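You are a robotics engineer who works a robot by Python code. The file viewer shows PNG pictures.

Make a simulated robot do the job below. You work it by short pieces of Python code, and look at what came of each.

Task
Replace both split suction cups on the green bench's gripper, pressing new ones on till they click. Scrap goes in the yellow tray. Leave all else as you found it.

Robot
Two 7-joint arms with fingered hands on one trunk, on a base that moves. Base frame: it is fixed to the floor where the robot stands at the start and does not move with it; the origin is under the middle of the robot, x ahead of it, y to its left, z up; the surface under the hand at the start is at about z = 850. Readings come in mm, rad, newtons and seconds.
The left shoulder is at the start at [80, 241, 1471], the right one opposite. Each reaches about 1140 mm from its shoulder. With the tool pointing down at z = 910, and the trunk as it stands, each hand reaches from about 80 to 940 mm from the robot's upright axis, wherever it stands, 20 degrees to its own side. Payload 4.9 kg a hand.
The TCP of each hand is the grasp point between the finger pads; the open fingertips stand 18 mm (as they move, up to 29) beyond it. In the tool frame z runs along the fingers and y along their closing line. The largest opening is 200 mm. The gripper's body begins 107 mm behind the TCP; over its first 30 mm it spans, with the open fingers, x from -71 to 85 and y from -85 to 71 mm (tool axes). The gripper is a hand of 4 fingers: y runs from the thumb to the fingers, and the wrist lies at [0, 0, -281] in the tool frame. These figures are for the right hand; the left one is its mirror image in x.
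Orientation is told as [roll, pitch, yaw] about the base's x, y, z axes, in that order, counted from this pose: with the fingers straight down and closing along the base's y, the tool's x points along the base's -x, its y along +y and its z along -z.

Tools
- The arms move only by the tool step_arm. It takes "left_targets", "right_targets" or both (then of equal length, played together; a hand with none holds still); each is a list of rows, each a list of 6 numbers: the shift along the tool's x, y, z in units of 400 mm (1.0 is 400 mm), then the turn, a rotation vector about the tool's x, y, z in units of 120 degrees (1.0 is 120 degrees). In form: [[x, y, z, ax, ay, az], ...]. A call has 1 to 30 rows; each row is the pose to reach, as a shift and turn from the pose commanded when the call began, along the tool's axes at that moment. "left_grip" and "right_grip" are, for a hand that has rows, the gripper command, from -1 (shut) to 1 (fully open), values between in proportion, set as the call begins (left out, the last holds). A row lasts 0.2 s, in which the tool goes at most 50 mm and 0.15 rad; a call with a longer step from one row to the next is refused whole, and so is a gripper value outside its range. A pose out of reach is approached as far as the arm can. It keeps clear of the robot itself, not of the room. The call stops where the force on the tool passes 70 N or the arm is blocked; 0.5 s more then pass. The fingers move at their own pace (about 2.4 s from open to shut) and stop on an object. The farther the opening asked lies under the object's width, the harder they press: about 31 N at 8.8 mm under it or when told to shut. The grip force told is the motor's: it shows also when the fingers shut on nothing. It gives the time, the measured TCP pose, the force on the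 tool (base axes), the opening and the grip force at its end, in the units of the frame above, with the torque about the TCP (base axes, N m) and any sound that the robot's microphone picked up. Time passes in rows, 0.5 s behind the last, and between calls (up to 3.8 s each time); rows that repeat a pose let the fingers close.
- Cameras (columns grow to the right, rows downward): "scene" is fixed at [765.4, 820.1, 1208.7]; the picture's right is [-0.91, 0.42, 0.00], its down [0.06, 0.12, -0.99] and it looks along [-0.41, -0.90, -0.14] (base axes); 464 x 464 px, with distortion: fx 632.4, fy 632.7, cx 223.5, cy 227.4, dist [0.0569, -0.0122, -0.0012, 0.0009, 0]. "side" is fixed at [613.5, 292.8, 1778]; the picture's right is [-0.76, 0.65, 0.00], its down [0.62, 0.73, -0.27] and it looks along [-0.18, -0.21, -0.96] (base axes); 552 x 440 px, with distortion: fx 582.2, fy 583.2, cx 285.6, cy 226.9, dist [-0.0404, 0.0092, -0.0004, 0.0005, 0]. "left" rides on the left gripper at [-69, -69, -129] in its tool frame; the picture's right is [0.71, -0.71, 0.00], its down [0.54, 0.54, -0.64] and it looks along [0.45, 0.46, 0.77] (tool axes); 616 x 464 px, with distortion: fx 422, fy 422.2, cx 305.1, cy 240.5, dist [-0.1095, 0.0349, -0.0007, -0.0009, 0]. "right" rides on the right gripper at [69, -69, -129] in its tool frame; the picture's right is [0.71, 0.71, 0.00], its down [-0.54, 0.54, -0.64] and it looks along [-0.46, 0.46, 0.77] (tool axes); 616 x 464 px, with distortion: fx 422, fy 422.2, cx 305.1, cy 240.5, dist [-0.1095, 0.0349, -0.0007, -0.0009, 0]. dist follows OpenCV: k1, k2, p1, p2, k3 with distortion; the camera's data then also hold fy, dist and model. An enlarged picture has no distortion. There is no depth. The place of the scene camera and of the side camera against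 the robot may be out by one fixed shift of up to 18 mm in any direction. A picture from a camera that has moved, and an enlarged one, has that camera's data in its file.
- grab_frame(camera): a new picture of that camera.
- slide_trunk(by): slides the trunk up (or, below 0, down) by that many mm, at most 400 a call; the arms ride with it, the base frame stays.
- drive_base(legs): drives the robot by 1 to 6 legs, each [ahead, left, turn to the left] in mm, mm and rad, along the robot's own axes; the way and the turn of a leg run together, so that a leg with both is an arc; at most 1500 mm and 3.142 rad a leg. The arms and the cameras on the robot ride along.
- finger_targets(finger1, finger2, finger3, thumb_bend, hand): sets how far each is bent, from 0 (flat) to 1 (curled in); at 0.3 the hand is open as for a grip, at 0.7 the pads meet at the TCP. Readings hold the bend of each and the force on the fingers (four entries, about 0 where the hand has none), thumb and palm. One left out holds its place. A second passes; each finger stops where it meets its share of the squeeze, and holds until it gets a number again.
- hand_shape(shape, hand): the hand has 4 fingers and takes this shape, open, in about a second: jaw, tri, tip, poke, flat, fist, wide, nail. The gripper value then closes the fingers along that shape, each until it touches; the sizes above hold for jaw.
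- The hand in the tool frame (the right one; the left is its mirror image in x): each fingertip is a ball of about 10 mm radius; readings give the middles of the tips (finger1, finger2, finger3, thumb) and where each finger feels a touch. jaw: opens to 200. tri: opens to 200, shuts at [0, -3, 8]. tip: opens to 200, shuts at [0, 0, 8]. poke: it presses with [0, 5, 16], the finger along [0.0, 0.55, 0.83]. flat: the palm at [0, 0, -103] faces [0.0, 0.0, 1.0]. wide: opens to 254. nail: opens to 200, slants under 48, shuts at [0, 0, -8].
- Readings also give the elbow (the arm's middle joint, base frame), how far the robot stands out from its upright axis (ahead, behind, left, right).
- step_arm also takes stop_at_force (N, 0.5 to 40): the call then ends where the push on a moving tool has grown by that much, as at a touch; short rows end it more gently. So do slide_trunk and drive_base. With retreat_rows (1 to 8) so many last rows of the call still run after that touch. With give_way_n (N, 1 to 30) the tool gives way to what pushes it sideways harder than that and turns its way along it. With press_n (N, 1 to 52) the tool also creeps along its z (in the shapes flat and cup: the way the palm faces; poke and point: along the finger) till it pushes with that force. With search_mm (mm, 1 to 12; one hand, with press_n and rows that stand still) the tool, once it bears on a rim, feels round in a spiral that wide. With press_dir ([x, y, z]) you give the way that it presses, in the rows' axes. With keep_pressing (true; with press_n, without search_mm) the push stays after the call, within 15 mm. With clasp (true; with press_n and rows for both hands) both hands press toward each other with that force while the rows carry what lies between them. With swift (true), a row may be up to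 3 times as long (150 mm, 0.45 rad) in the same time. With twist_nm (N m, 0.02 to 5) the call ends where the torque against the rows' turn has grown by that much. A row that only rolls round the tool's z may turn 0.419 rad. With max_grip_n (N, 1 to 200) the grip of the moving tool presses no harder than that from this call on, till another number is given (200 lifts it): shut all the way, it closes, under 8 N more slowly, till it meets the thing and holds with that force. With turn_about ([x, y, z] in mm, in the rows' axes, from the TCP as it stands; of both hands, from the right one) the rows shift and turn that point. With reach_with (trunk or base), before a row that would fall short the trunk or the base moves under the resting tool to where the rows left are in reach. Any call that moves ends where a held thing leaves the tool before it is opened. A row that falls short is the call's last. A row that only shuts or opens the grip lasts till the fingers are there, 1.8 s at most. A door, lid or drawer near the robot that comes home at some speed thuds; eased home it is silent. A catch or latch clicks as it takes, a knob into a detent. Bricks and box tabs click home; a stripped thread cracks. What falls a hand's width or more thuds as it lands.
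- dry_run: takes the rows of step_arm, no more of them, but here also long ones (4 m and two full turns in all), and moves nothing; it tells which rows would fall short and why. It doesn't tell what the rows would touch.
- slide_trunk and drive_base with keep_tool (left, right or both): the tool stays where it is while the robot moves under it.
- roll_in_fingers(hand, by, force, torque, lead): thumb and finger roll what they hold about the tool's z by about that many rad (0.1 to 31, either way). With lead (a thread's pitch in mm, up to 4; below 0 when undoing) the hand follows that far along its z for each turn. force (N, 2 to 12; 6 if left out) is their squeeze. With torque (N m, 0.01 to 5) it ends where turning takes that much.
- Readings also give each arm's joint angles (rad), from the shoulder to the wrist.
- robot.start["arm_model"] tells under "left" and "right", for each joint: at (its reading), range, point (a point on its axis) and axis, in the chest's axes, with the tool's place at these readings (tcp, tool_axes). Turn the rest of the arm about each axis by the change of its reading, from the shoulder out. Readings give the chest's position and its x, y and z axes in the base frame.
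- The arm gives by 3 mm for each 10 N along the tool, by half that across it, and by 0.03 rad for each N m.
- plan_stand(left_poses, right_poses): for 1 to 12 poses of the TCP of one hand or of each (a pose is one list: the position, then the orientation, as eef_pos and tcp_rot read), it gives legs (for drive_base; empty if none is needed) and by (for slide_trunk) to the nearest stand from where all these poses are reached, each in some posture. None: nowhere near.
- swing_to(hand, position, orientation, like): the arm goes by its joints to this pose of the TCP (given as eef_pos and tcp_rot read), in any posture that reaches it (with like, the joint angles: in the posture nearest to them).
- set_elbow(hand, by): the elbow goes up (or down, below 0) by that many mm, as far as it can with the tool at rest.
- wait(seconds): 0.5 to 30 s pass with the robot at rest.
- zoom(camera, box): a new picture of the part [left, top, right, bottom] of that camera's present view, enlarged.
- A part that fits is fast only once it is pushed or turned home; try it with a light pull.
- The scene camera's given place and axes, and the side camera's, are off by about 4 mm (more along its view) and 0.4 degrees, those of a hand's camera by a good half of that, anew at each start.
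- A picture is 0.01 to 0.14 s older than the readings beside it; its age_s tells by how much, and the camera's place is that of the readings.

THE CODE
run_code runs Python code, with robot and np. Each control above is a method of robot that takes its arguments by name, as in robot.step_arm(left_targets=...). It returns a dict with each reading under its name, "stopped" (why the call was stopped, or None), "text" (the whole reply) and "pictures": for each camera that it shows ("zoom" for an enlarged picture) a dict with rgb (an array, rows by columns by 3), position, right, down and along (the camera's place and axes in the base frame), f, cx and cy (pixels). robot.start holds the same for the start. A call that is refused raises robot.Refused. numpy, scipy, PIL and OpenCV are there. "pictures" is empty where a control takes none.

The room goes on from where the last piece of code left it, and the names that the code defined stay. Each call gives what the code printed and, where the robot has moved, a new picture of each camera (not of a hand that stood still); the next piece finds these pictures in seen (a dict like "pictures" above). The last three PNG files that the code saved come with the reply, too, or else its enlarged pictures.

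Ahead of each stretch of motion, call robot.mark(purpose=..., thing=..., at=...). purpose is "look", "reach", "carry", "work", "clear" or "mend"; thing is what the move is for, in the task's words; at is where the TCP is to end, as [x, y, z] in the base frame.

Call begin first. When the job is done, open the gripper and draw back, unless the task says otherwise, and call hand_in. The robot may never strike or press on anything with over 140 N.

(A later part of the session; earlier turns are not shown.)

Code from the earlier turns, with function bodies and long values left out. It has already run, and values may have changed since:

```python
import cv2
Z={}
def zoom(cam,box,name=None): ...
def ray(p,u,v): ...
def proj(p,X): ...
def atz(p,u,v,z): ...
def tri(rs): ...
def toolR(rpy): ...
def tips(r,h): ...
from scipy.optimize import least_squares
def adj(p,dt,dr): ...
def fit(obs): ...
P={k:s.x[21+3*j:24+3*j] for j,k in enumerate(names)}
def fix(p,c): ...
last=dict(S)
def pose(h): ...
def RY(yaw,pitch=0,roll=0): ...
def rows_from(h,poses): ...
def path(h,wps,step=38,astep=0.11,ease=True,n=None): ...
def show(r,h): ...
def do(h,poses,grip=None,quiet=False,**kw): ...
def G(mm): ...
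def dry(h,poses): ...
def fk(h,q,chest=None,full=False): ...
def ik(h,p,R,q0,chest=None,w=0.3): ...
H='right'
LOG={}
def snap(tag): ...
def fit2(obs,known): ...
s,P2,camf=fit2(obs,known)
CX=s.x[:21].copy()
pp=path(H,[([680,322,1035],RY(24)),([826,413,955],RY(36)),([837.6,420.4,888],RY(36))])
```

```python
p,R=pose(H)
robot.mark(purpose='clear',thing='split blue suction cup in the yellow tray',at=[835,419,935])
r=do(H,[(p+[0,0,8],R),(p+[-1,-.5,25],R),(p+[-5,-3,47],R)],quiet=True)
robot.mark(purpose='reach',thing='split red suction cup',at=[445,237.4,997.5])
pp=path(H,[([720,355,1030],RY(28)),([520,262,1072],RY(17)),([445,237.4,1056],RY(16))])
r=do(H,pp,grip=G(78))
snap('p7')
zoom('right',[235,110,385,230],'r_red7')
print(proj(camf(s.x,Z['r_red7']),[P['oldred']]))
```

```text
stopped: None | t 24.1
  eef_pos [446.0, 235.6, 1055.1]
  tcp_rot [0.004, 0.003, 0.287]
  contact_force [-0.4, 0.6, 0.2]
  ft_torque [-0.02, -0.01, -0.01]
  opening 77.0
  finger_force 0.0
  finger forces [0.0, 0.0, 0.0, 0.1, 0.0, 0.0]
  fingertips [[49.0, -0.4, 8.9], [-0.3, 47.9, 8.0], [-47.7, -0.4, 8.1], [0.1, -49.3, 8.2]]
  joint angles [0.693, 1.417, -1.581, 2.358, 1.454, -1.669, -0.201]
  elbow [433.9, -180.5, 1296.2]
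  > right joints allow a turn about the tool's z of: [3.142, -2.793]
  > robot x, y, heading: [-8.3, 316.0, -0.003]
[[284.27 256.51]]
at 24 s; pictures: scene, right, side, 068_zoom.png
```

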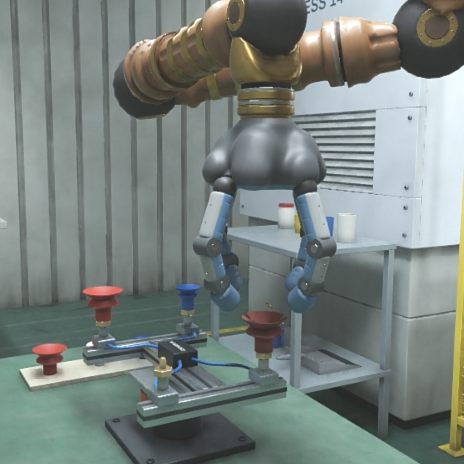

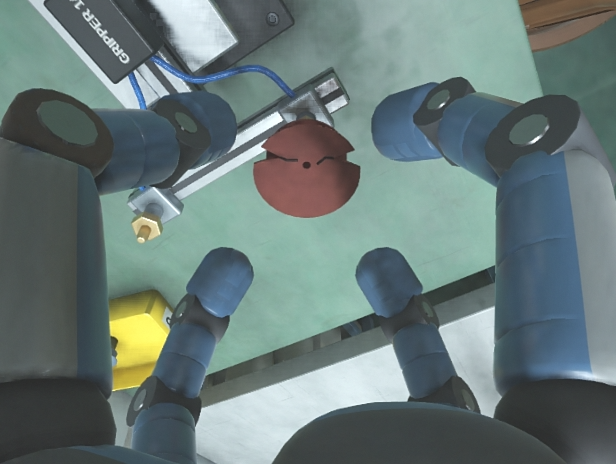

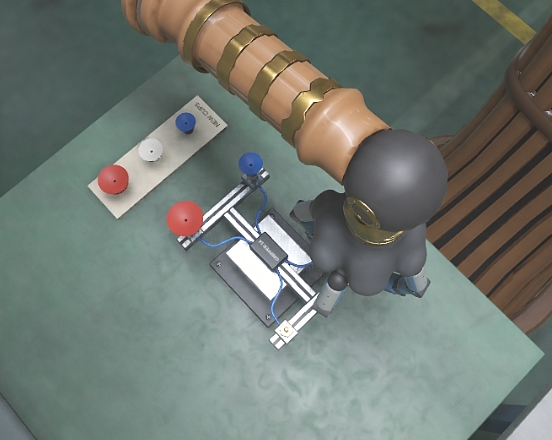

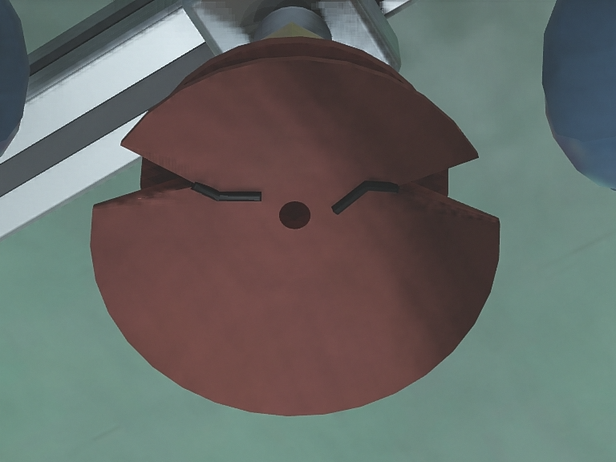

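```python
r=do(H,path(H,[([444.6,237.8,1030],RY(16)),([444.6,237.8,998],RY(16))],step=18))
p,R=pose(H)
if not r['stopped'] and np.linalg.norm(p[:2]-[444.6,237.8])<3:
    r=do(H,[pose(H)],grip=-1)
snap('p8')
zoom('scene',[205,280,325,400],'s_h8')
zoom('right',[200,140,420,320],'r_h8')
```

```text
stopped: None | t 25.5
  eef_pos [444.4, 238.0, 998.4]
  tcp_rot [-0.004, -0.002, 0.278]
  contact_force [0.2, -1.0, 0.8]
  ft_torque [0.01, 0.01, -0.01]
  opening 77.0
  finger_force 0.0
  finger forces [0.0, 0.1, 0.0, 0.0, 0.1, 0.0]
  fingertips [[49.0, -0.4, 8.9], [-0.3, 47.9, 8.0], [-47.7, -0.4, 8.1], [0.1, -49.3, 8.2]]
  joint angles [0.695, 1.353, -1.702, 2.335, 1.318, -1.632, -0.204]
  elbow [429.8, -174.6, 1266.4]
  > right joints allow a turn about the tool's z of: [3.316, -2.793]
  > robot x, y, heading: [-8.3, 316.0, -0.003]
stopped: None | t 27.8
  eef_pos [444.6, 238.1, 997.2]
  tcp_rot [-0.004, -0.002, 0.278]
  contact_force [-1.0, -0.5, 0.3]
  ft_torque [0.0, -0.04, -0.02]
  opening 23.9
  finger_force 5.3
  finger forces [0.9, 0.6, 0.3, 0.0, 0.7, 0.0]
  fingertips [[20.9, 0.6, 8.8], [-0.1, 17.0, 9.0], [-19.7, 0.3, 8.2], [0.8, -26.9, 8.2]]
  joint angles [0.695, 1.353, -1.703, 2.337, 1.318, -1.63, -0.204]
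  elbow [431.3, -179.6, 1262.9]
  > right joints allow a turn about the tool's z of: [3.316, -2.793]
  > robot x, y, heading: [-8.3, 316.0, -0.003]
at 28 s; pictures: scene, right, side, 072_zoom.png, 073_zoom.png
```

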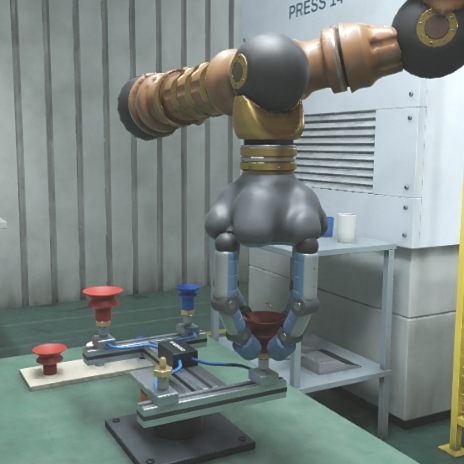

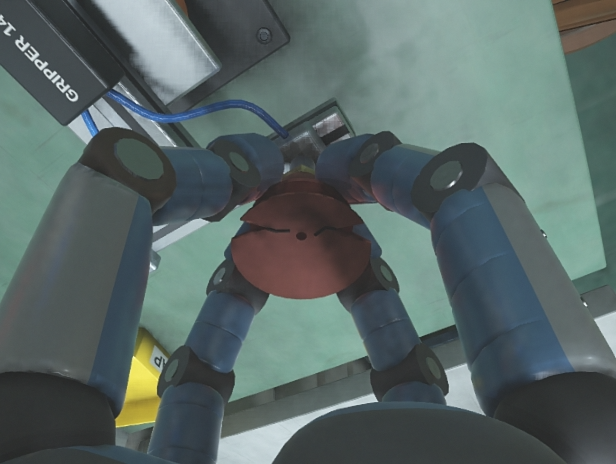

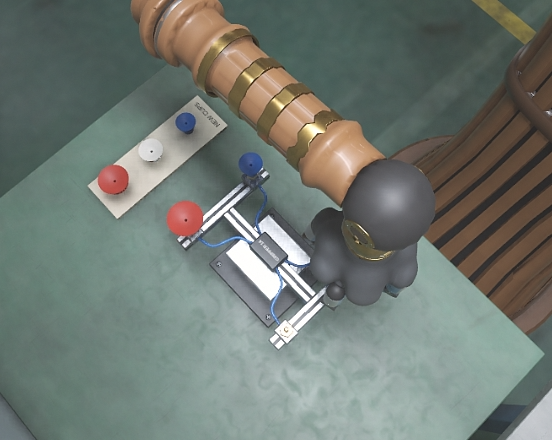

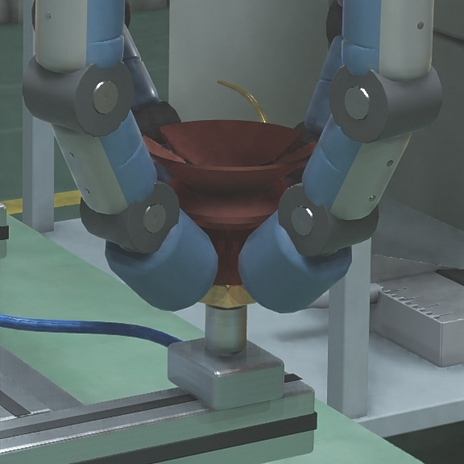

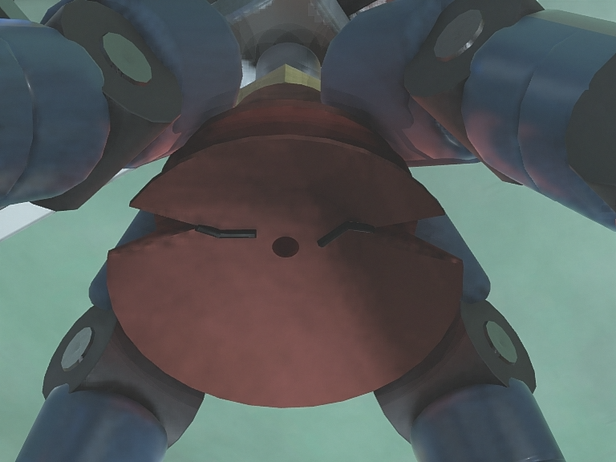

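```python
r=robot.wait(seconds=0.5); last.update(r); show(r,H)
snap('p8')
zoom('scene',[205,280,325,400],'s_h8')
zoom('right',[200,140,420,320],'r_h8')
```

```text
stopped: None | t 28.3
  eef_pos [443.4, 238.7, 994.9]
  tcp_rot [0.002, 0.001, 0.278]
  contact_force [-0.8, -0.4, -3.8]
  ft_torque [0.35, 0.13, -0.01]
  opening 24.4
  finger_force 30.8
  finger forces [26.7, 25.2, 25.7, 0.1, 25.4, 0.0]
  fingertips [[17.1, -1.4, 6.1], [-0.6, 14.1, 6.3], [-15.9, 0.1, 6.4], [-0.3, -21.0, 6.4]]
  joint angles [0.698, 1.349, -1.707, 2.335, 1.314, -1.627, -0.208]
  elbow [428.9, -178.7, 1266.0]
  > robot x, y, heading: [-8.3, 316.1, -0.003]
at 28 s; pictures: scene, side, 076_zoom.png, 077_zoom.png
```

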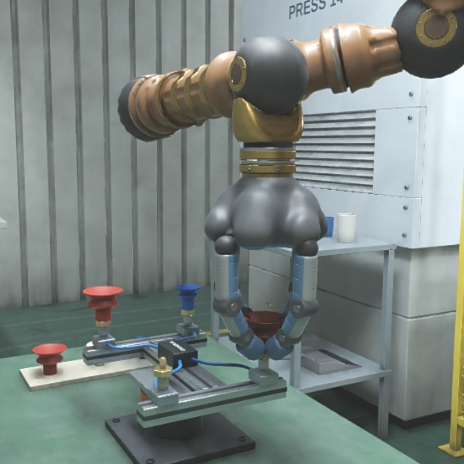

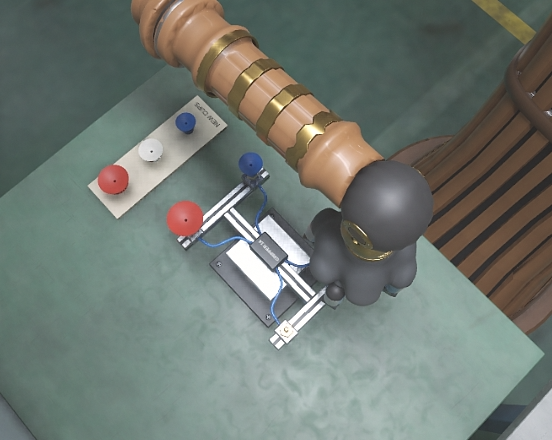

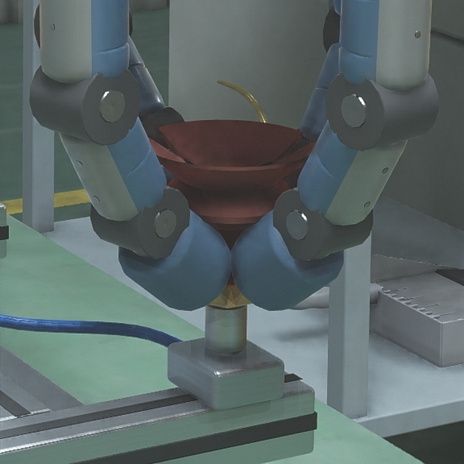

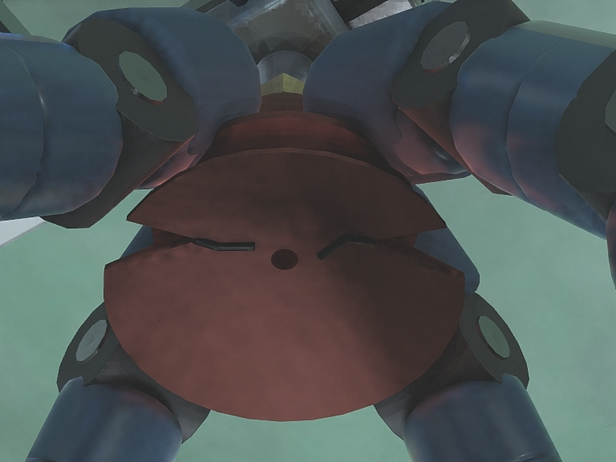

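```python
p,R=pose(H)
robot.mark(purpose='work',thing='split red suction cup',at=list(p+[0,0,47]))
r=do(H,[(p+[0,0,z],R) for z in [2,5,8,11,14,17,20,24,29,35,42,47]])
snap('p9')
zoom('scene',[205,260,325,400],'s_h9')
zoom('right',[200,70,420,320],'r_h9')
zoom('scene',[235,325,295,385],'s_nip9')
```

```text
stopped: None | t 31.3
  eef_pos [445.0, 239.1, 1045.4]
  tcp_rot [-0.003, -0.002, 0.278]
  contact_force [-0.6, -0.2, -0.2]
  ft_torque [0.02, 0.02, 0.0]
  opening 23.2
  finger_force 21.8
  finger forces [22.2, 18.8, 22.4, 0.1, 16.5, 0.1]
  fingertips [[16.8, 0.7, 6.6], [0.0, 12.5, 6.8], [-15.0, 0.2, 5.7], [-0.4, -19.7, 6.3]]
  joint angles [0.684, 1.4, -1.606, 2.356, 1.421, -1.669, -0.185]
  elbow [436.9, -175.8, 1293.6]
  > right joints allow a turn about the tool's z of: [3.142, -2.793]
  > robot x, y, heading: [-8.3, 316.1, -0.003]
  > heard: pop
at 31 s; pictures: scene, right, side, 080_zoom.png, 081_zoom.png, 082_zoom.png
```

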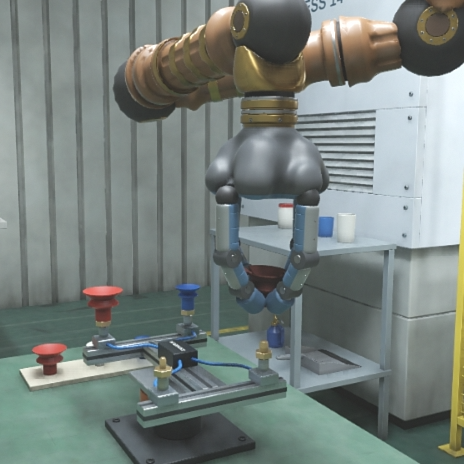

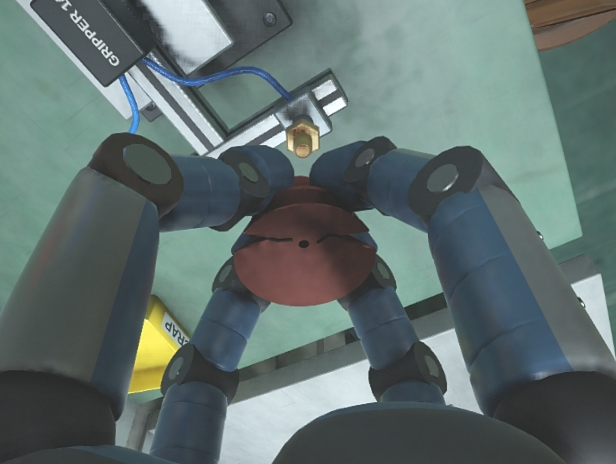

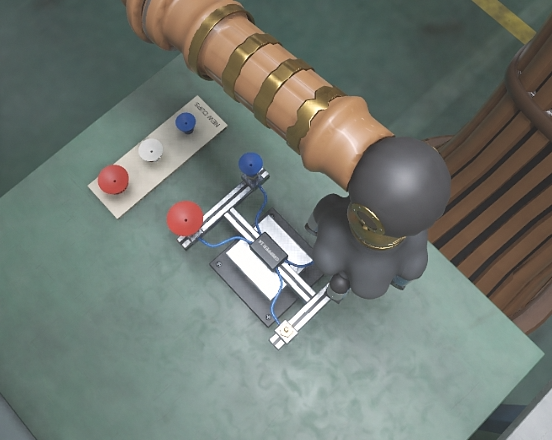

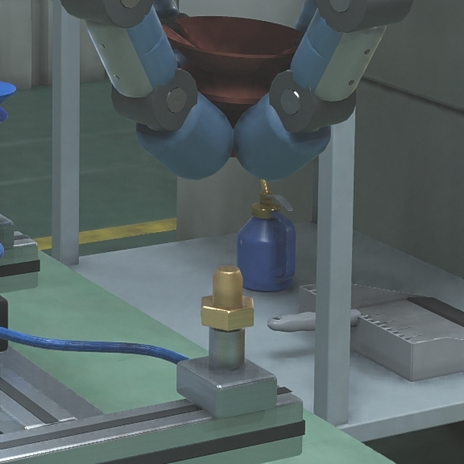

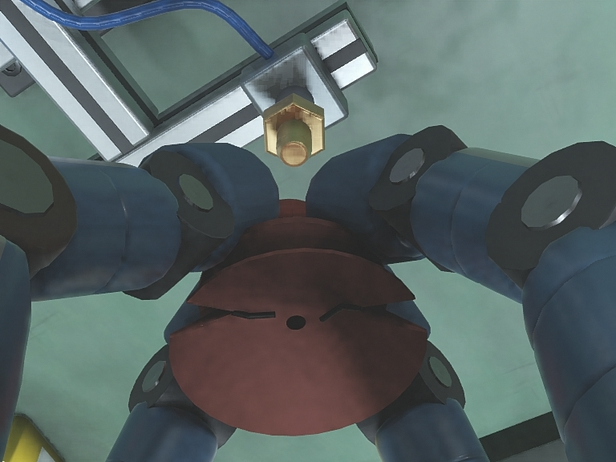

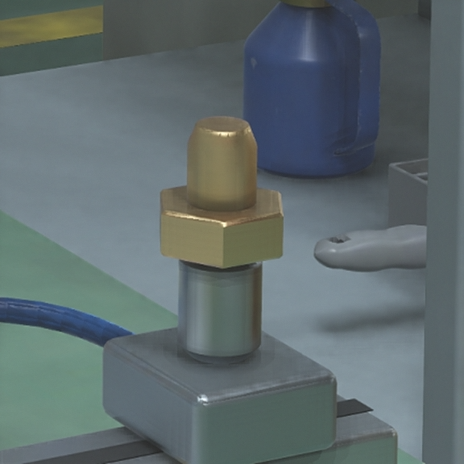

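```python
zoom('right',[270,105,335,170],'r_nip9')
robot.mark(purpose='carry',thing='split red suction cup to the yellow tray',at=[786,429,885])
pp=path(H,[([600,325,1045],RY(24)),([772,421,965],RY(36)),([785,428.5,885],RY(36))])
r=do(H,pp)
snap('p10')
```

```text
stopped: stopped in row 15 (right hand): the held thing left the tool; the commanded pose is now the measured one | t 35.2
  eef_pos [784.3, 427.5, 884.3]
  tcp_rot [0.002, 0.0, 0.627]
  contact_force [-0.1, 0.0, 0.7]
  ft_torque [0.0, -0.01, 0.0]
  opening 11.0
  finger_force 0.1
  finger forces [0.0, 0.0, 0.0, 0.1, 0.2, 0.1]
  fingertips [[14.4, -1.3, 8.3], [0.3, 12.0, 9.3], [-12.0, -0.2, 9.4], [-0.1, -20.2, 9.1]]
  joint angles [-0.04, 1.312, -1.597, 0.859, 1.388, -1.379, -1.281]
  elbow [498.8, 129.1, 1256.6]
  > right joints allow a turn about the tool's z of: [4.363, -1.571]
  > robot x, y, heading: [-8.3, 316.0, -0.003]
  > stopped in row 15 (right hand): the held thing left the tool; the commanded pose is now the measured one
at 35 s; pictures: scene, right, side, 084_zoom.png
```

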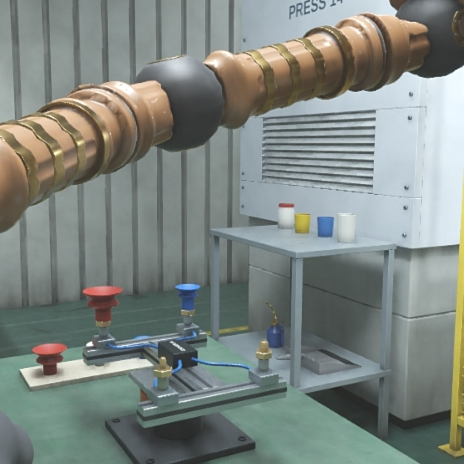

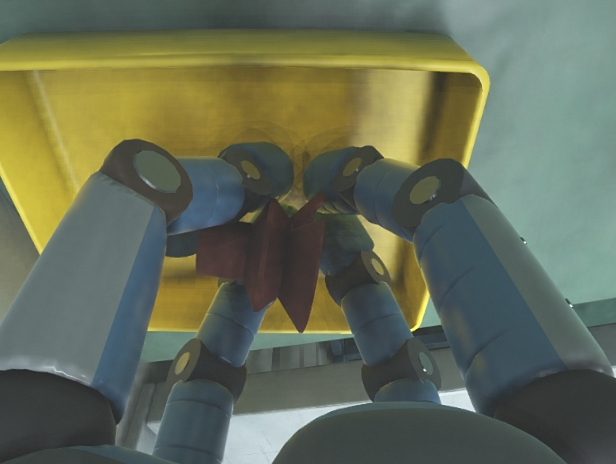

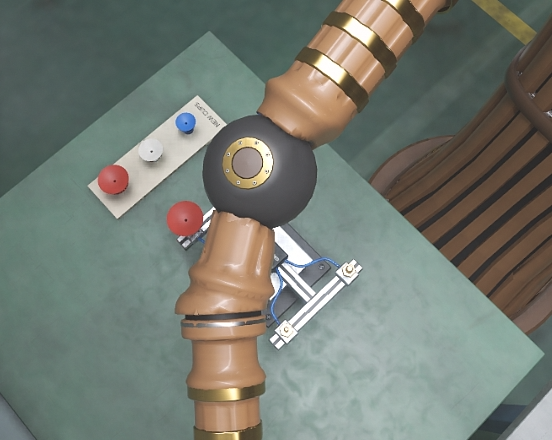

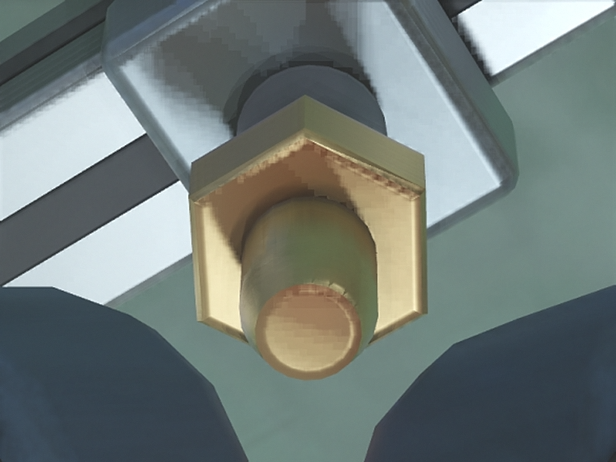

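```python
p,R=pose(H)
robot.mark(purpose='clear',thing='split red suction cup in the yellow tray',at=list(p+[3,0,7]))
r=do(H,[(p+[1.5,0,3.5],R)]+[(p+[3,0,7],R)]*5,grip=G(62))
```

```text
stopped: None | t 37.1
  eef_pos [786.6, 427.0, 892.3]
  tcp_rot [0.0, 0.0, 0.627]
  contact_force [-0.3, -0.2, -1.0]
  ft_torque [0.03, 0.0, -0.02]
  opening 62.3
  finger_force 0.1
  finger forces [0.0, 0.1, 0.0, 0.0, 0.0, 0.1]
  fingertips [[41.0, 0.6, 7.8], [0.4, 40.3, 8.0], [-41.6, -0.7, 8.5], [0.5, -41.3, 8.2]]
  joint angles [-0.038, 1.319, -1.59, 0.859, 1.389, -1.389, -1.285]
  elbow [500.1, 128.9, 1258.5]
  > right joints allow a turn about the tool's z of: [4.363, -1.571]
  > robot x, y, heading: [-8.3, 316.1, -0.003]
at 37 s; pictures: scene, right, side
```

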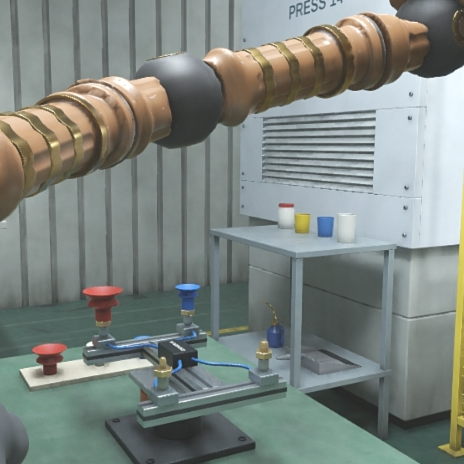

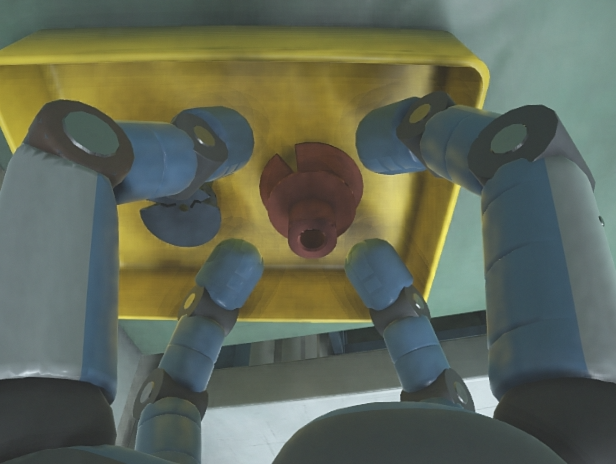

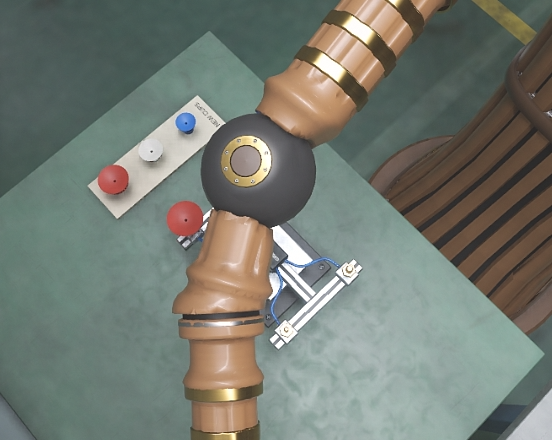

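```python
zoom('right',[245,130,385,270],'r_bore')
c=camf(s.x,'d_board')
P['newred']=atz(c,129,299,898); P['newblue']=atz(c,358,119,890.6); print(P['newred'],P['newblue'],atz(c,247,207,894))
robot.mark(purpose='reach',thing='new red suction cup',at=[616.6,-123,895.5])
p,R=pose(H)
pp=path(H,[(p+[0,0,40],R),([775,385,1000],RY(37)),([715,100,1060],RY(40)),([628,-105,1015],RY(42)),([616.6,-123,942],RY(42))])
print(len(pp)); 
t=robot.dry_run(right_targets=rows_from(H,pp))['text']; print(t)
if 'every row' in t:
    r=do(H,pp)
    snap('p11')
    zoom('right',[235,110,385,230],'r_newred11')
    print(proj(camf(s.x,Z['r_newred11']),[P['newred']]))
```

```text
[ 616.6  -122.72  898.  ] [ 465.81 -130.54  890.6 ] [ 540.53 -126.46  894.  ]
21
every row is in reach
right fingertips at the last pose, as now bent (base frame): [[586.0, -150.0, 934.0], [589.0, -93.0, 934.0], [647.0, -95.0, 934.0], [643.0, -153.0, 934.0]]
stopped: None | t 42.2
  eef_pos [614.8, -123.6, 942.2]
  tcp_rot [0.0, 0.001, 0.728]
  contact_force [0.8, -0.2, 0.2]
  ft_torque [0.0, 0.0, 0.03]
  opening 62.3
  finger_force 0.1
  finger forces [0.0, 0.0, 0.0, 0.1, 0.0, 0.0]
  fingertips [[41.0, 0.6, 7.8], [0.4, 40.3, 8.0], [-41.6, -0.7, 8.5], [0.5, -41.3, 8.2]]
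  joint angles [1.232, 1.358, -1.714, 1.822, 1.326, -1.487, -1.688]
  elbow [251.2, -326.8, 1267.7]
  > right joints allow a turn about the tool's z of: [4.887, -1.222]
  > robot x, y, heading: [-8.3, 316.0, -0.003]
[[269.44 213.45]]
at 42 s; pictures: scene, right, side, 089_zoom.png, 092_zoom.png
```

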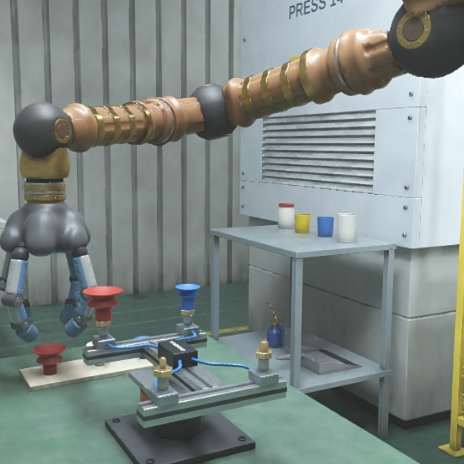

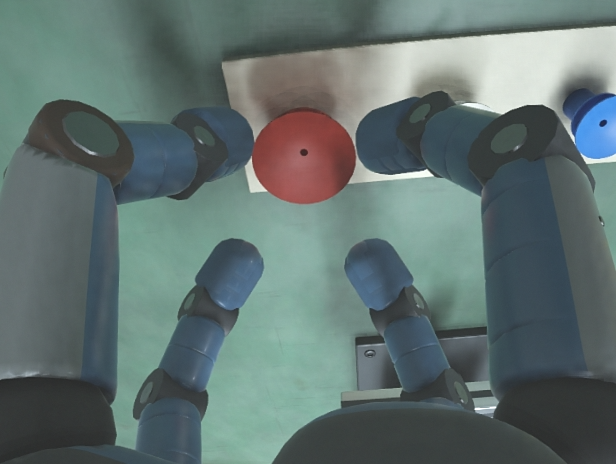

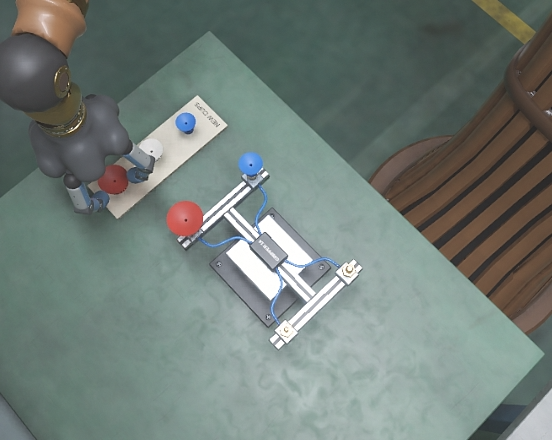

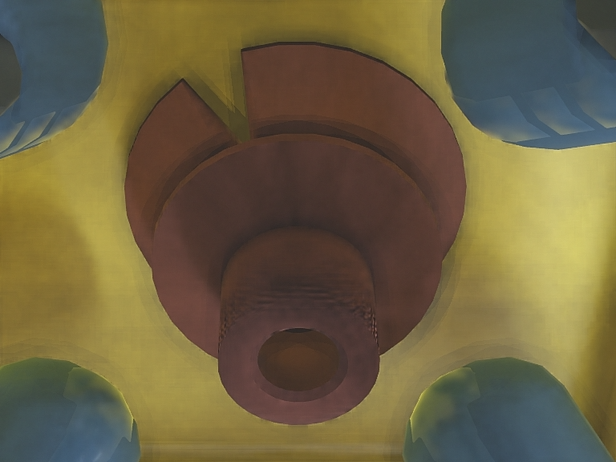

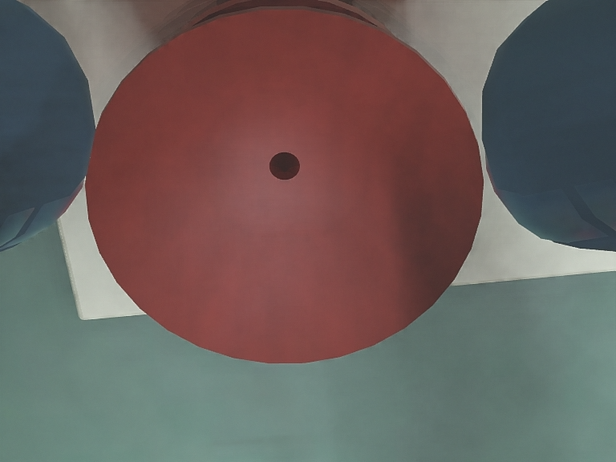

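```python
def toolcam(p,rd):
    # picture's camera expressed in the tool frame (rd: readings at that picture), with fitted mount offset
    B=np.c_[p['right'],p['down'],p['along']]
    q=adj(p,B@CX[15:18],B@CX[18:21])
    R=toolR(rd['right_tcp_rot']); t=np.array(rd['right_eef_pos'])
    q=dict(q); q['position']=R.T@(q['position']-t)
    for k in ['right','down','along']: q[k]=R.T@q[k]
    return q
def circfit(c,pts,r,x0,tilt=True,nfix=(0,0)):
    rs=[ray(c,u,v) for u,v in pts]
    def res(x):
        a,b=(x[3],x[4]) if tilt else nfix
        n=np.array([a,b,1.]); n/=np.linalg.norm(n)
        return [np.linalg.norm(o+d*((x[:3]-o)@n)/(d@n)-x[:3])-r for o,d in rs]
    s_=least_squares(res,np.r_[x0,0,0] if tilt else np.array(x0,float),loss='soft_l1',f_scale=0.1)
    return s_.x,np.std(s_.fun)
def edge_pts(p,cen,ax,ay,angs,w=14):
    im=cv2.GaussianBlur(p['rgb'].astype(np.float32),(0,0),0.8); out=[]
    from scipy.ndimage import map_coordinates
    for a in np.radians(angs):
        e=np.array([ax*np.cos(a),ay*np.sin(a)]); n=np.array([np.cos(a)/ax,np.sin(a)/ay]); n/=np.linalg.norm(n)
        t=np.arange(-w,w,0.25); Q=np.array(cen)+e+t[:,None]*n
        V=np.stack([map_coordinates(im[...,k],[Q[:,1],Q[:,0]],order=1,mode='nearest') for k in range(3)],1)
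        g=np.linalg.norm(V[4:]-V[:-4],axis=1); out.append(Q[2+np.argmax(g)])
    return np.array(out)
def rim(name,tag,cen,ax,ay,r,angs,z0=0,w=10):
    p=Z[name]; c=toolcam(p,LOG[tag]); E=edge_pts(p,cen,ax,ay,angs,w)
    a=circfit(c,E,r,[0,0,z0],False); b=circfit(c,E,r,a[0],True)
    R=toolR(LOG[tag]['right_tcp_rot']); t=np.array(LOG[tag]['right_eef_pos'])
    print(name,'tool',a[0],round(a[1],2),'world',R@a[0]+t,'| tilt fit',b[0][:3],np.degrees(b[0][3:]),round(b[1],2))
    return E,a[0],b[0]
A=np.r_[np.arange(15,166,6),np.arange(215,326,6)]
rim('r_newred11','p11',(285,185),198,179,25,np.r_[np.arange(15,166,6),np.arange(215,245,6),np.arange(295,326,6)],45)
rim('r_red7','p7',(295,236),204,180,25,A,37)
rim('r_h8','p8',(285,284),180,137,25,A,-23,6)
rim('r_h9','p9',(299,342),131,93,25,A,-23,5)
rim('r_blue3','p3',(271,296),151,134,17,A,37,6)
rim('r_h4','p4',(293,277),138,108,17,A,-13,5)
rim('r_h5','p5',(302,347),90,68,17,A,-13,4)
zoom('scene',[0,280,110,390],'s_11'); zoom('right',[516,70,616,180],'r_newblue11')
```

```text
r_newred11 tool [-0.45  0.52 47.26] 0.12 world [ 614.76 -122.95  894.94] | tilt fit [-0.61  0.69 47.8 ] [-0.49  0.4 ] 0.1
r_red7 tool [ 0.89  3.04 39.1 ] 0.19 world [ 444.13  238.38 1016.01] | tilt fit [ 0.52  3.47 40.1 ] [-0.84  0.4 ] 0.17
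r_h8 tool [ -0.67  -0.47 -21.18] 0.24 world [ 444.2   238.4  1016.08] | tilt fit [ -0.94  -0.1  -20.63] [-0.61  0.04] 0.22
r_h9 tool [ -0.99   2.35 -20.09] 0.68 world [ 445.25  241.68 1065.48] | tilt fit [  0.8    1.59 -22.13] [-1.03 -4.06] 0.38
r_blue3 tool [-2.18 -0.42 38.56] 0.13 world [ 564.95  244.65 1009.34] | tilt fit [-2.78  0.15 40.  ] [-0.82  1.02] 0.11
r_h4 tool [  0.15   0.59 -12.7 ] 0.19 world [ 564.38  244.18 1009.9 ] | tilt fit [ -0.55   1.2  -11.59] [-0.2   1.05] 0.16
r_h5 tool [  1.51   2.89 -13.37] 0.34 world [ 563.84  246.04 1056.57] | tilt fit [  1.84   3.07 -13.53] [-1.71 -2.04] 0.21
at 42 s; pictures: 094_zoom.png, 095_zoom.png
```

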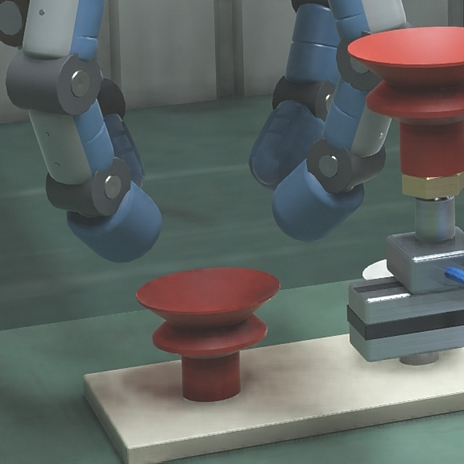

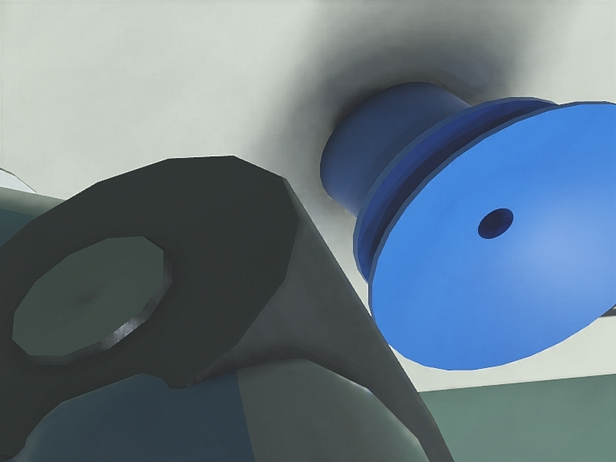

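```python
r=do(H,path(H,[([615.4,-123.8,915],RY(42)),([615.4,-123.8,895],RY(42))],step=16))
p,R=pose(H)
if not r['stopped'] and np.linalg.norm(p[:2]-[615.4,-123.8])<2.6:
    r=do(H,[pose(H)]*8,grip=-1,max_grip_n=7)
snap('p12')
zoom('scene',[0,300,100,400],'s_12')
zoom('right',[200,130,420,310],'r_12')
```

```text
stopped: None | t 43.5
  eef_pos [616.9, -122.7, 892.9]
  tcp_rot [0.001, 0.001, 0.737]
  contact_force [0.8, -0.8, -0.3]
  ft_torque [0.01, 0.01, -0.03]
  opening 62.3
  finger_force 0.1
  finger forces [0.0, 0.0, 0.0, 0.1, 0.0, 0.0]
  fingertips [[41.0, 0.6, 7.8], [0.4, 40.3, 8.0], [-41.6, -0.7, 8.5], [0.5, -41.3, 8.2]]
  joint angles [1.222, 1.3, -1.763, 1.772, 1.265, -1.443, -1.716]
  elbow [254.2, -316.1, 1241.8]
  > right joints allow a turn about the tool's z of: [5.061, -1.222]
  > robot x, y, heading: [-8.3, 316.0, -0.003]
stopped: None | t 46.1
  eef_pos [616.5, -124.4, 894.2]
  tcp_rot [-0.001, 0.003, 0.735]
  contact_force [0.4, -2.5, -0.3]
  ft_torque [-0.04, -0.01, -0.01]
  opening 31.7
  finger_force 7.1
  finger forces [7.9, 4.9, 5.0, 0.0, 8.0, 0.0]
  fingertips [[27.0, -0.5, 7.8], [0.5, 27.3, 8.0], [-24.3, 0.0, 7.4], [0.5, -24.5, 7.8]]
  joint angles [1.222, 1.302, -1.763, 1.773, 1.262, -1.443, -1.714]
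  elbow [254.2, -318.1, 1240.8]
  > right joints allow a turn about the tool's z of: [5.061, -1.222]
  > robot x, y, heading: [-8.3, 316.0, -0.003]
at 46 s; pictures: scene, right, side, 098_zoom.png, 099_zoom.png
```

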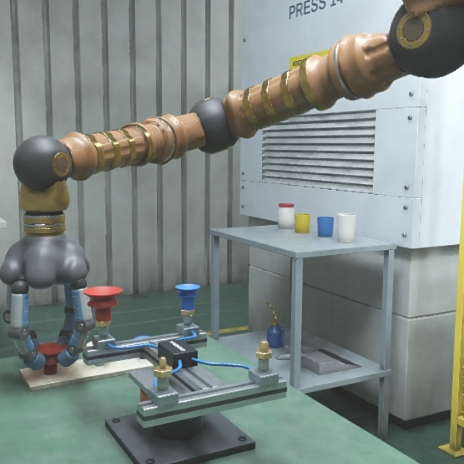

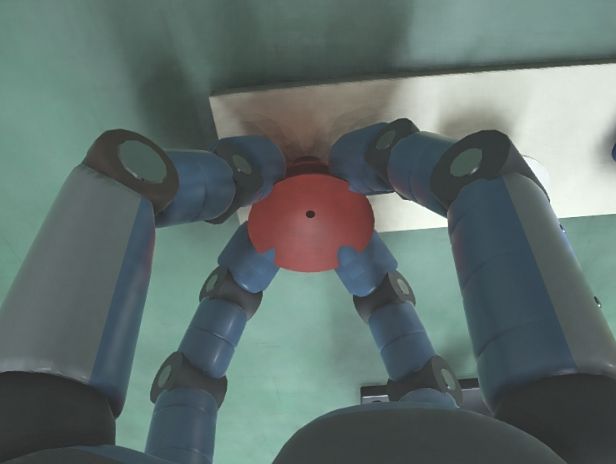

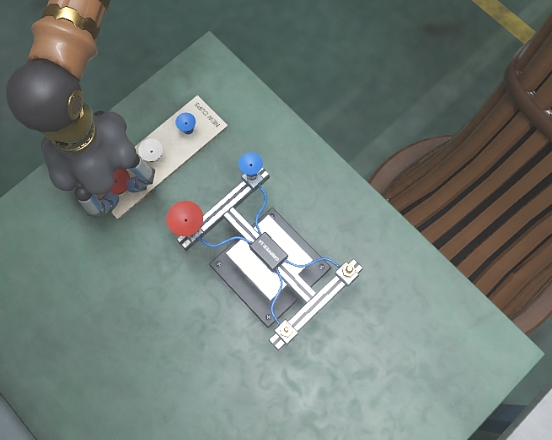

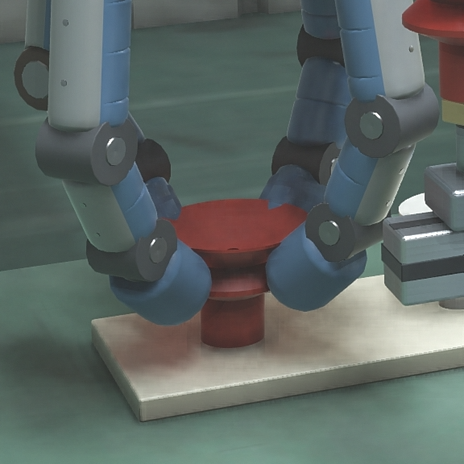

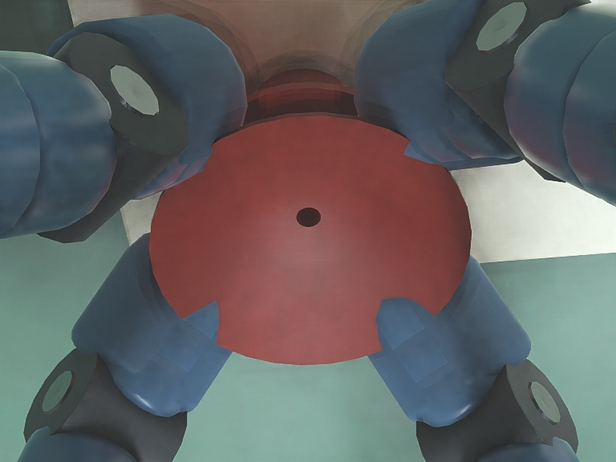

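```python
p,R=pose(H)
robot.mark(purpose='carry',thing='new red suction cup',at=[444.4,238.4,1035])
r=do(H,[(p+[0,0,z],R) for z in [3,8,15,24,34,45]],max_grip_n=12)
snap('p13')
zoom('scene',[0,280,110,390],'s_13')
zoom('right',[200,130,420,310],'r_13')
```

```text
stopped: None | t 47.8
  eef_pos [615.9, -123.6, 938.8]
  tcp_rot [0.001, 0.002, 0.735]
  contact_force [0.5, -0.2, -0.7]
  ft_torque [-0.02, 0.01, 0.02]
  opening 32.8
  finger_force 8.6
  finger forces [9.9, 7.5, 8.2, 0.0, 8.9, 0.0]
  fingertips [[27.0, -0.5, 7.8], [0.0, 27.9, 6.9], [-23.8, 0.2, 6.5], [-0.7, -24.5, 8.0]]
  joint angles [1.229, 1.347, -1.716, 1.815, 1.316, -1.487, -1.698]
  elbow [255.9, -323.8, 1264.9]
  > right joints allow a turn about the tool's z of: [4.887, -1.222]
  > robot x, y, heading: [-8.3, 316.1, -0.003]
at 48 s; pictures: scene, right, side, 102_zoom.png, 103_zoom.png
```

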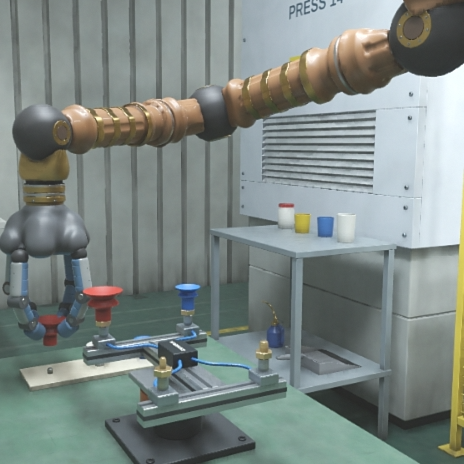

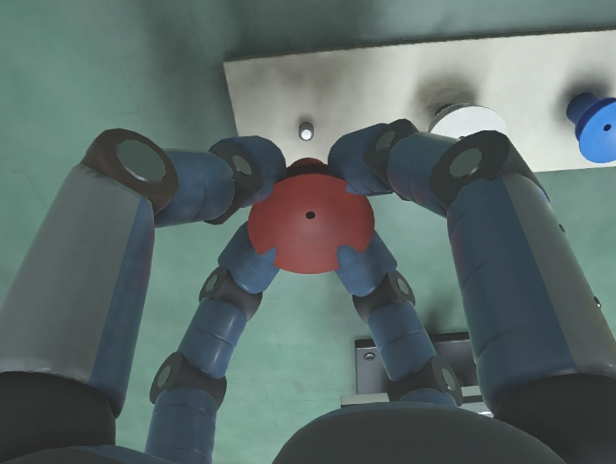

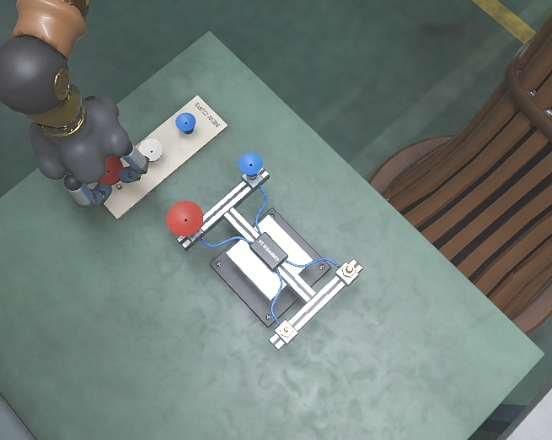

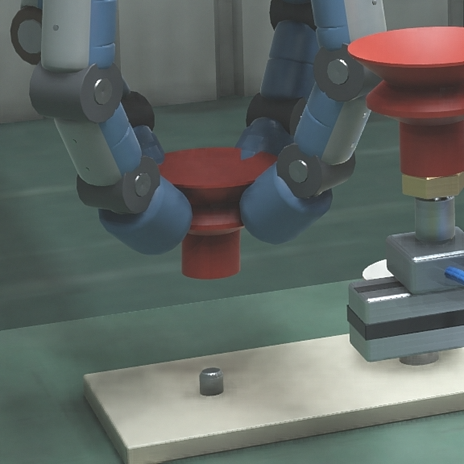

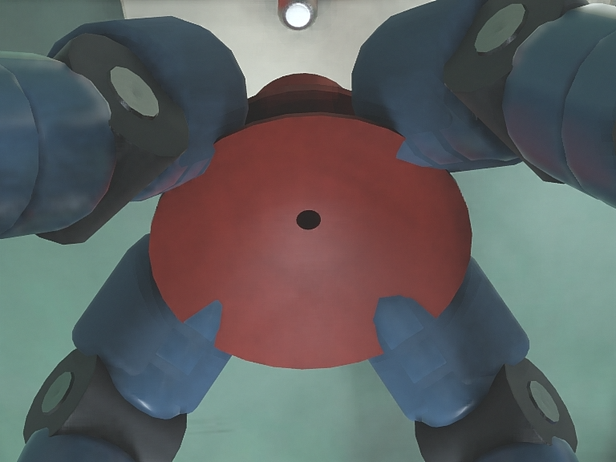

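```python
AR=np.r_[np.arange(-20,25,4),np.arange(70,112,4),np.arange(156,200,4),np.arange(250,292,4)]
rim('r_12','p12',(310.5,238.5),160,126,25,AR,0,6)
rim('r_13','p13',(310.5,241),160,128,25,AR,0,6)
zoom('right',[516,75,616,185],'r_newblue13')
pp=path(H,[([612,-115,1030],RY(40)),([575,-35,1095],RY(33)),([470,185,1092],RY(19)),([444.8,237.5,1062],RY(16)),([444.4,238.2,1038],RY(16))])
t=robot.dry_run(right_targets=rows_from(H,pp))['text']; print(len(pp),t)
if 'every row' in t:
    r=do(H,pp)
    snap('p14')
    zoom('scene',[225,285,305,365],'s_14')
    zoom('right',[200,110,420,290],'r_14')
```

```text
r_12 tool [-1.04  6.19  0.44] 0.27 world [ 613.12 -119.11  893.75] | tilt fit [-0.75  5.94 -0.4 ] [ 0.01 -1.85] 0.18
r_13 tool [-1.25  5.65 -1.15] 0.2 world [ 613.04 -118.57  939.95] | tilt fit [-1.18  5.78 -1.07] [-1.35 -1.07] 0.15
16 every row is in reach
right fingertips at the last pose, as now bent (base frame): [[418.0, 231.0, 1031.0], [436.0, 265.0, 1032.0], [467.0, 245.0, 1032.0], [451.0, 215.0, 1031.0]]
stopped: None | t 52.2
  eef_pos [442.9, 237.8, 1038.3]
  tcp_rot [-0.001, -0.001, 0.281]
  contact_force [0.9, 0.4, 0.1]
  ft_torque [0.01, -0.01, -0.02]
  opening 31.6
  finger_force 8.0
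  finger forces [10.2, 7.5, 8.2, 0.0, 11.1, 0.1]
  fingertips [[26.1, -0.4, 8.4], [0.0, 27.9, 6.9], [-23.9, 0.6, 8.0], [-0.7, -24.5, 8.0]]
  joint angles [0.686, 1.433, -1.641, 2.356, 1.421, -1.62, -0.185]
  elbow [437.1, -179.1, 1304.5]
  > right joints allow a turn about the tool's z of: [3.142, -2.793]
  > robot x, y, heading: [-8.3, 316.1, -0.003]
at 52 s; pictures: scene, right, side, 105_zoom.png, 108_zoom.png, 109_zoom.png
```

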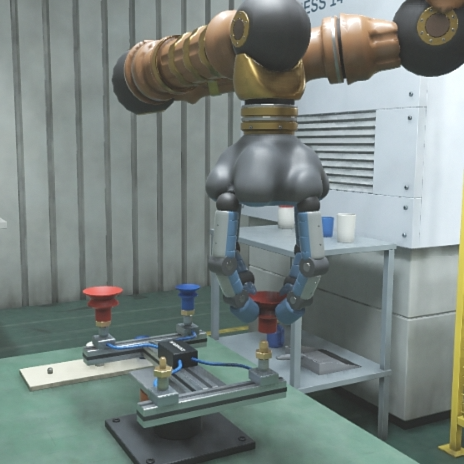

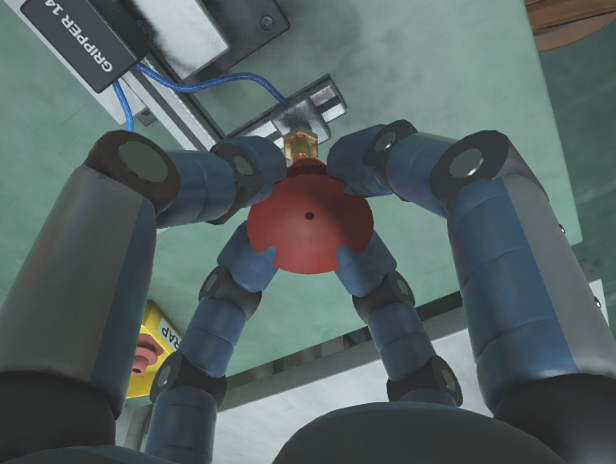

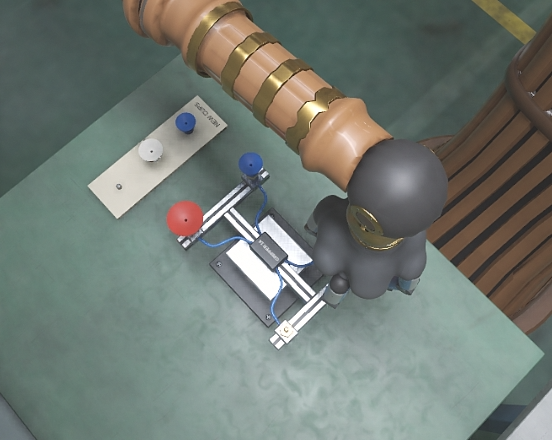

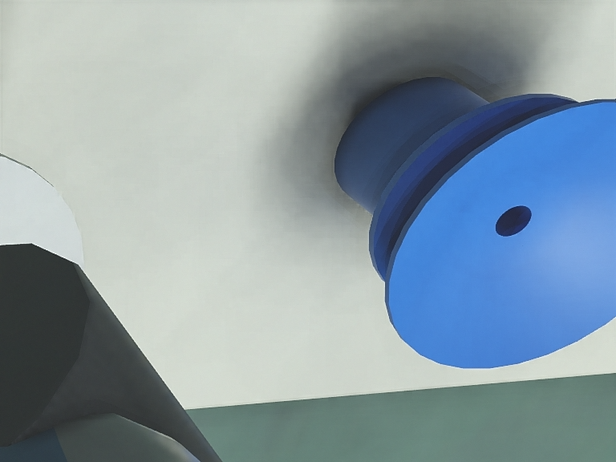

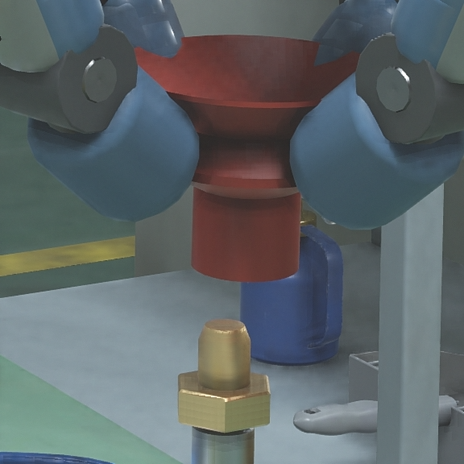

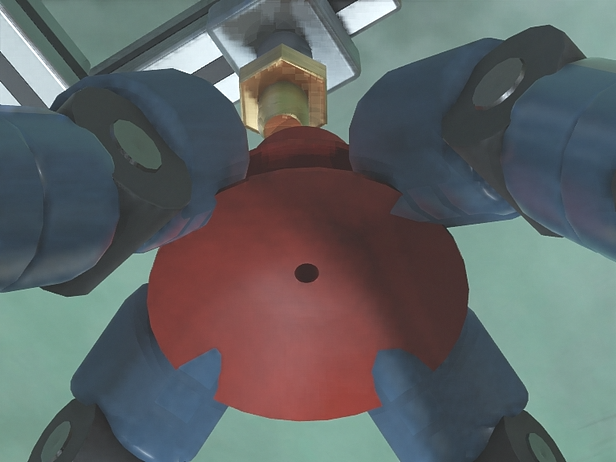

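```python
rim('r_14','p14',(308,294),160,127,25,AR,0,6)
zoom('right',[272,120,342,190],'r_14b')
zoom('scene',[240,312,292,364],'s_14b')
```

```text
r_14 tool [-1.56  5.4  -1.  ] 0.13 world [ 442.9   243.42 1039.3 ] | tilt fit [-1.55  5.47 -0.93] [-0.43 -0.32] 0.13
at 52 s; pictures: 111_zoom.png, 112_zoom.png
```

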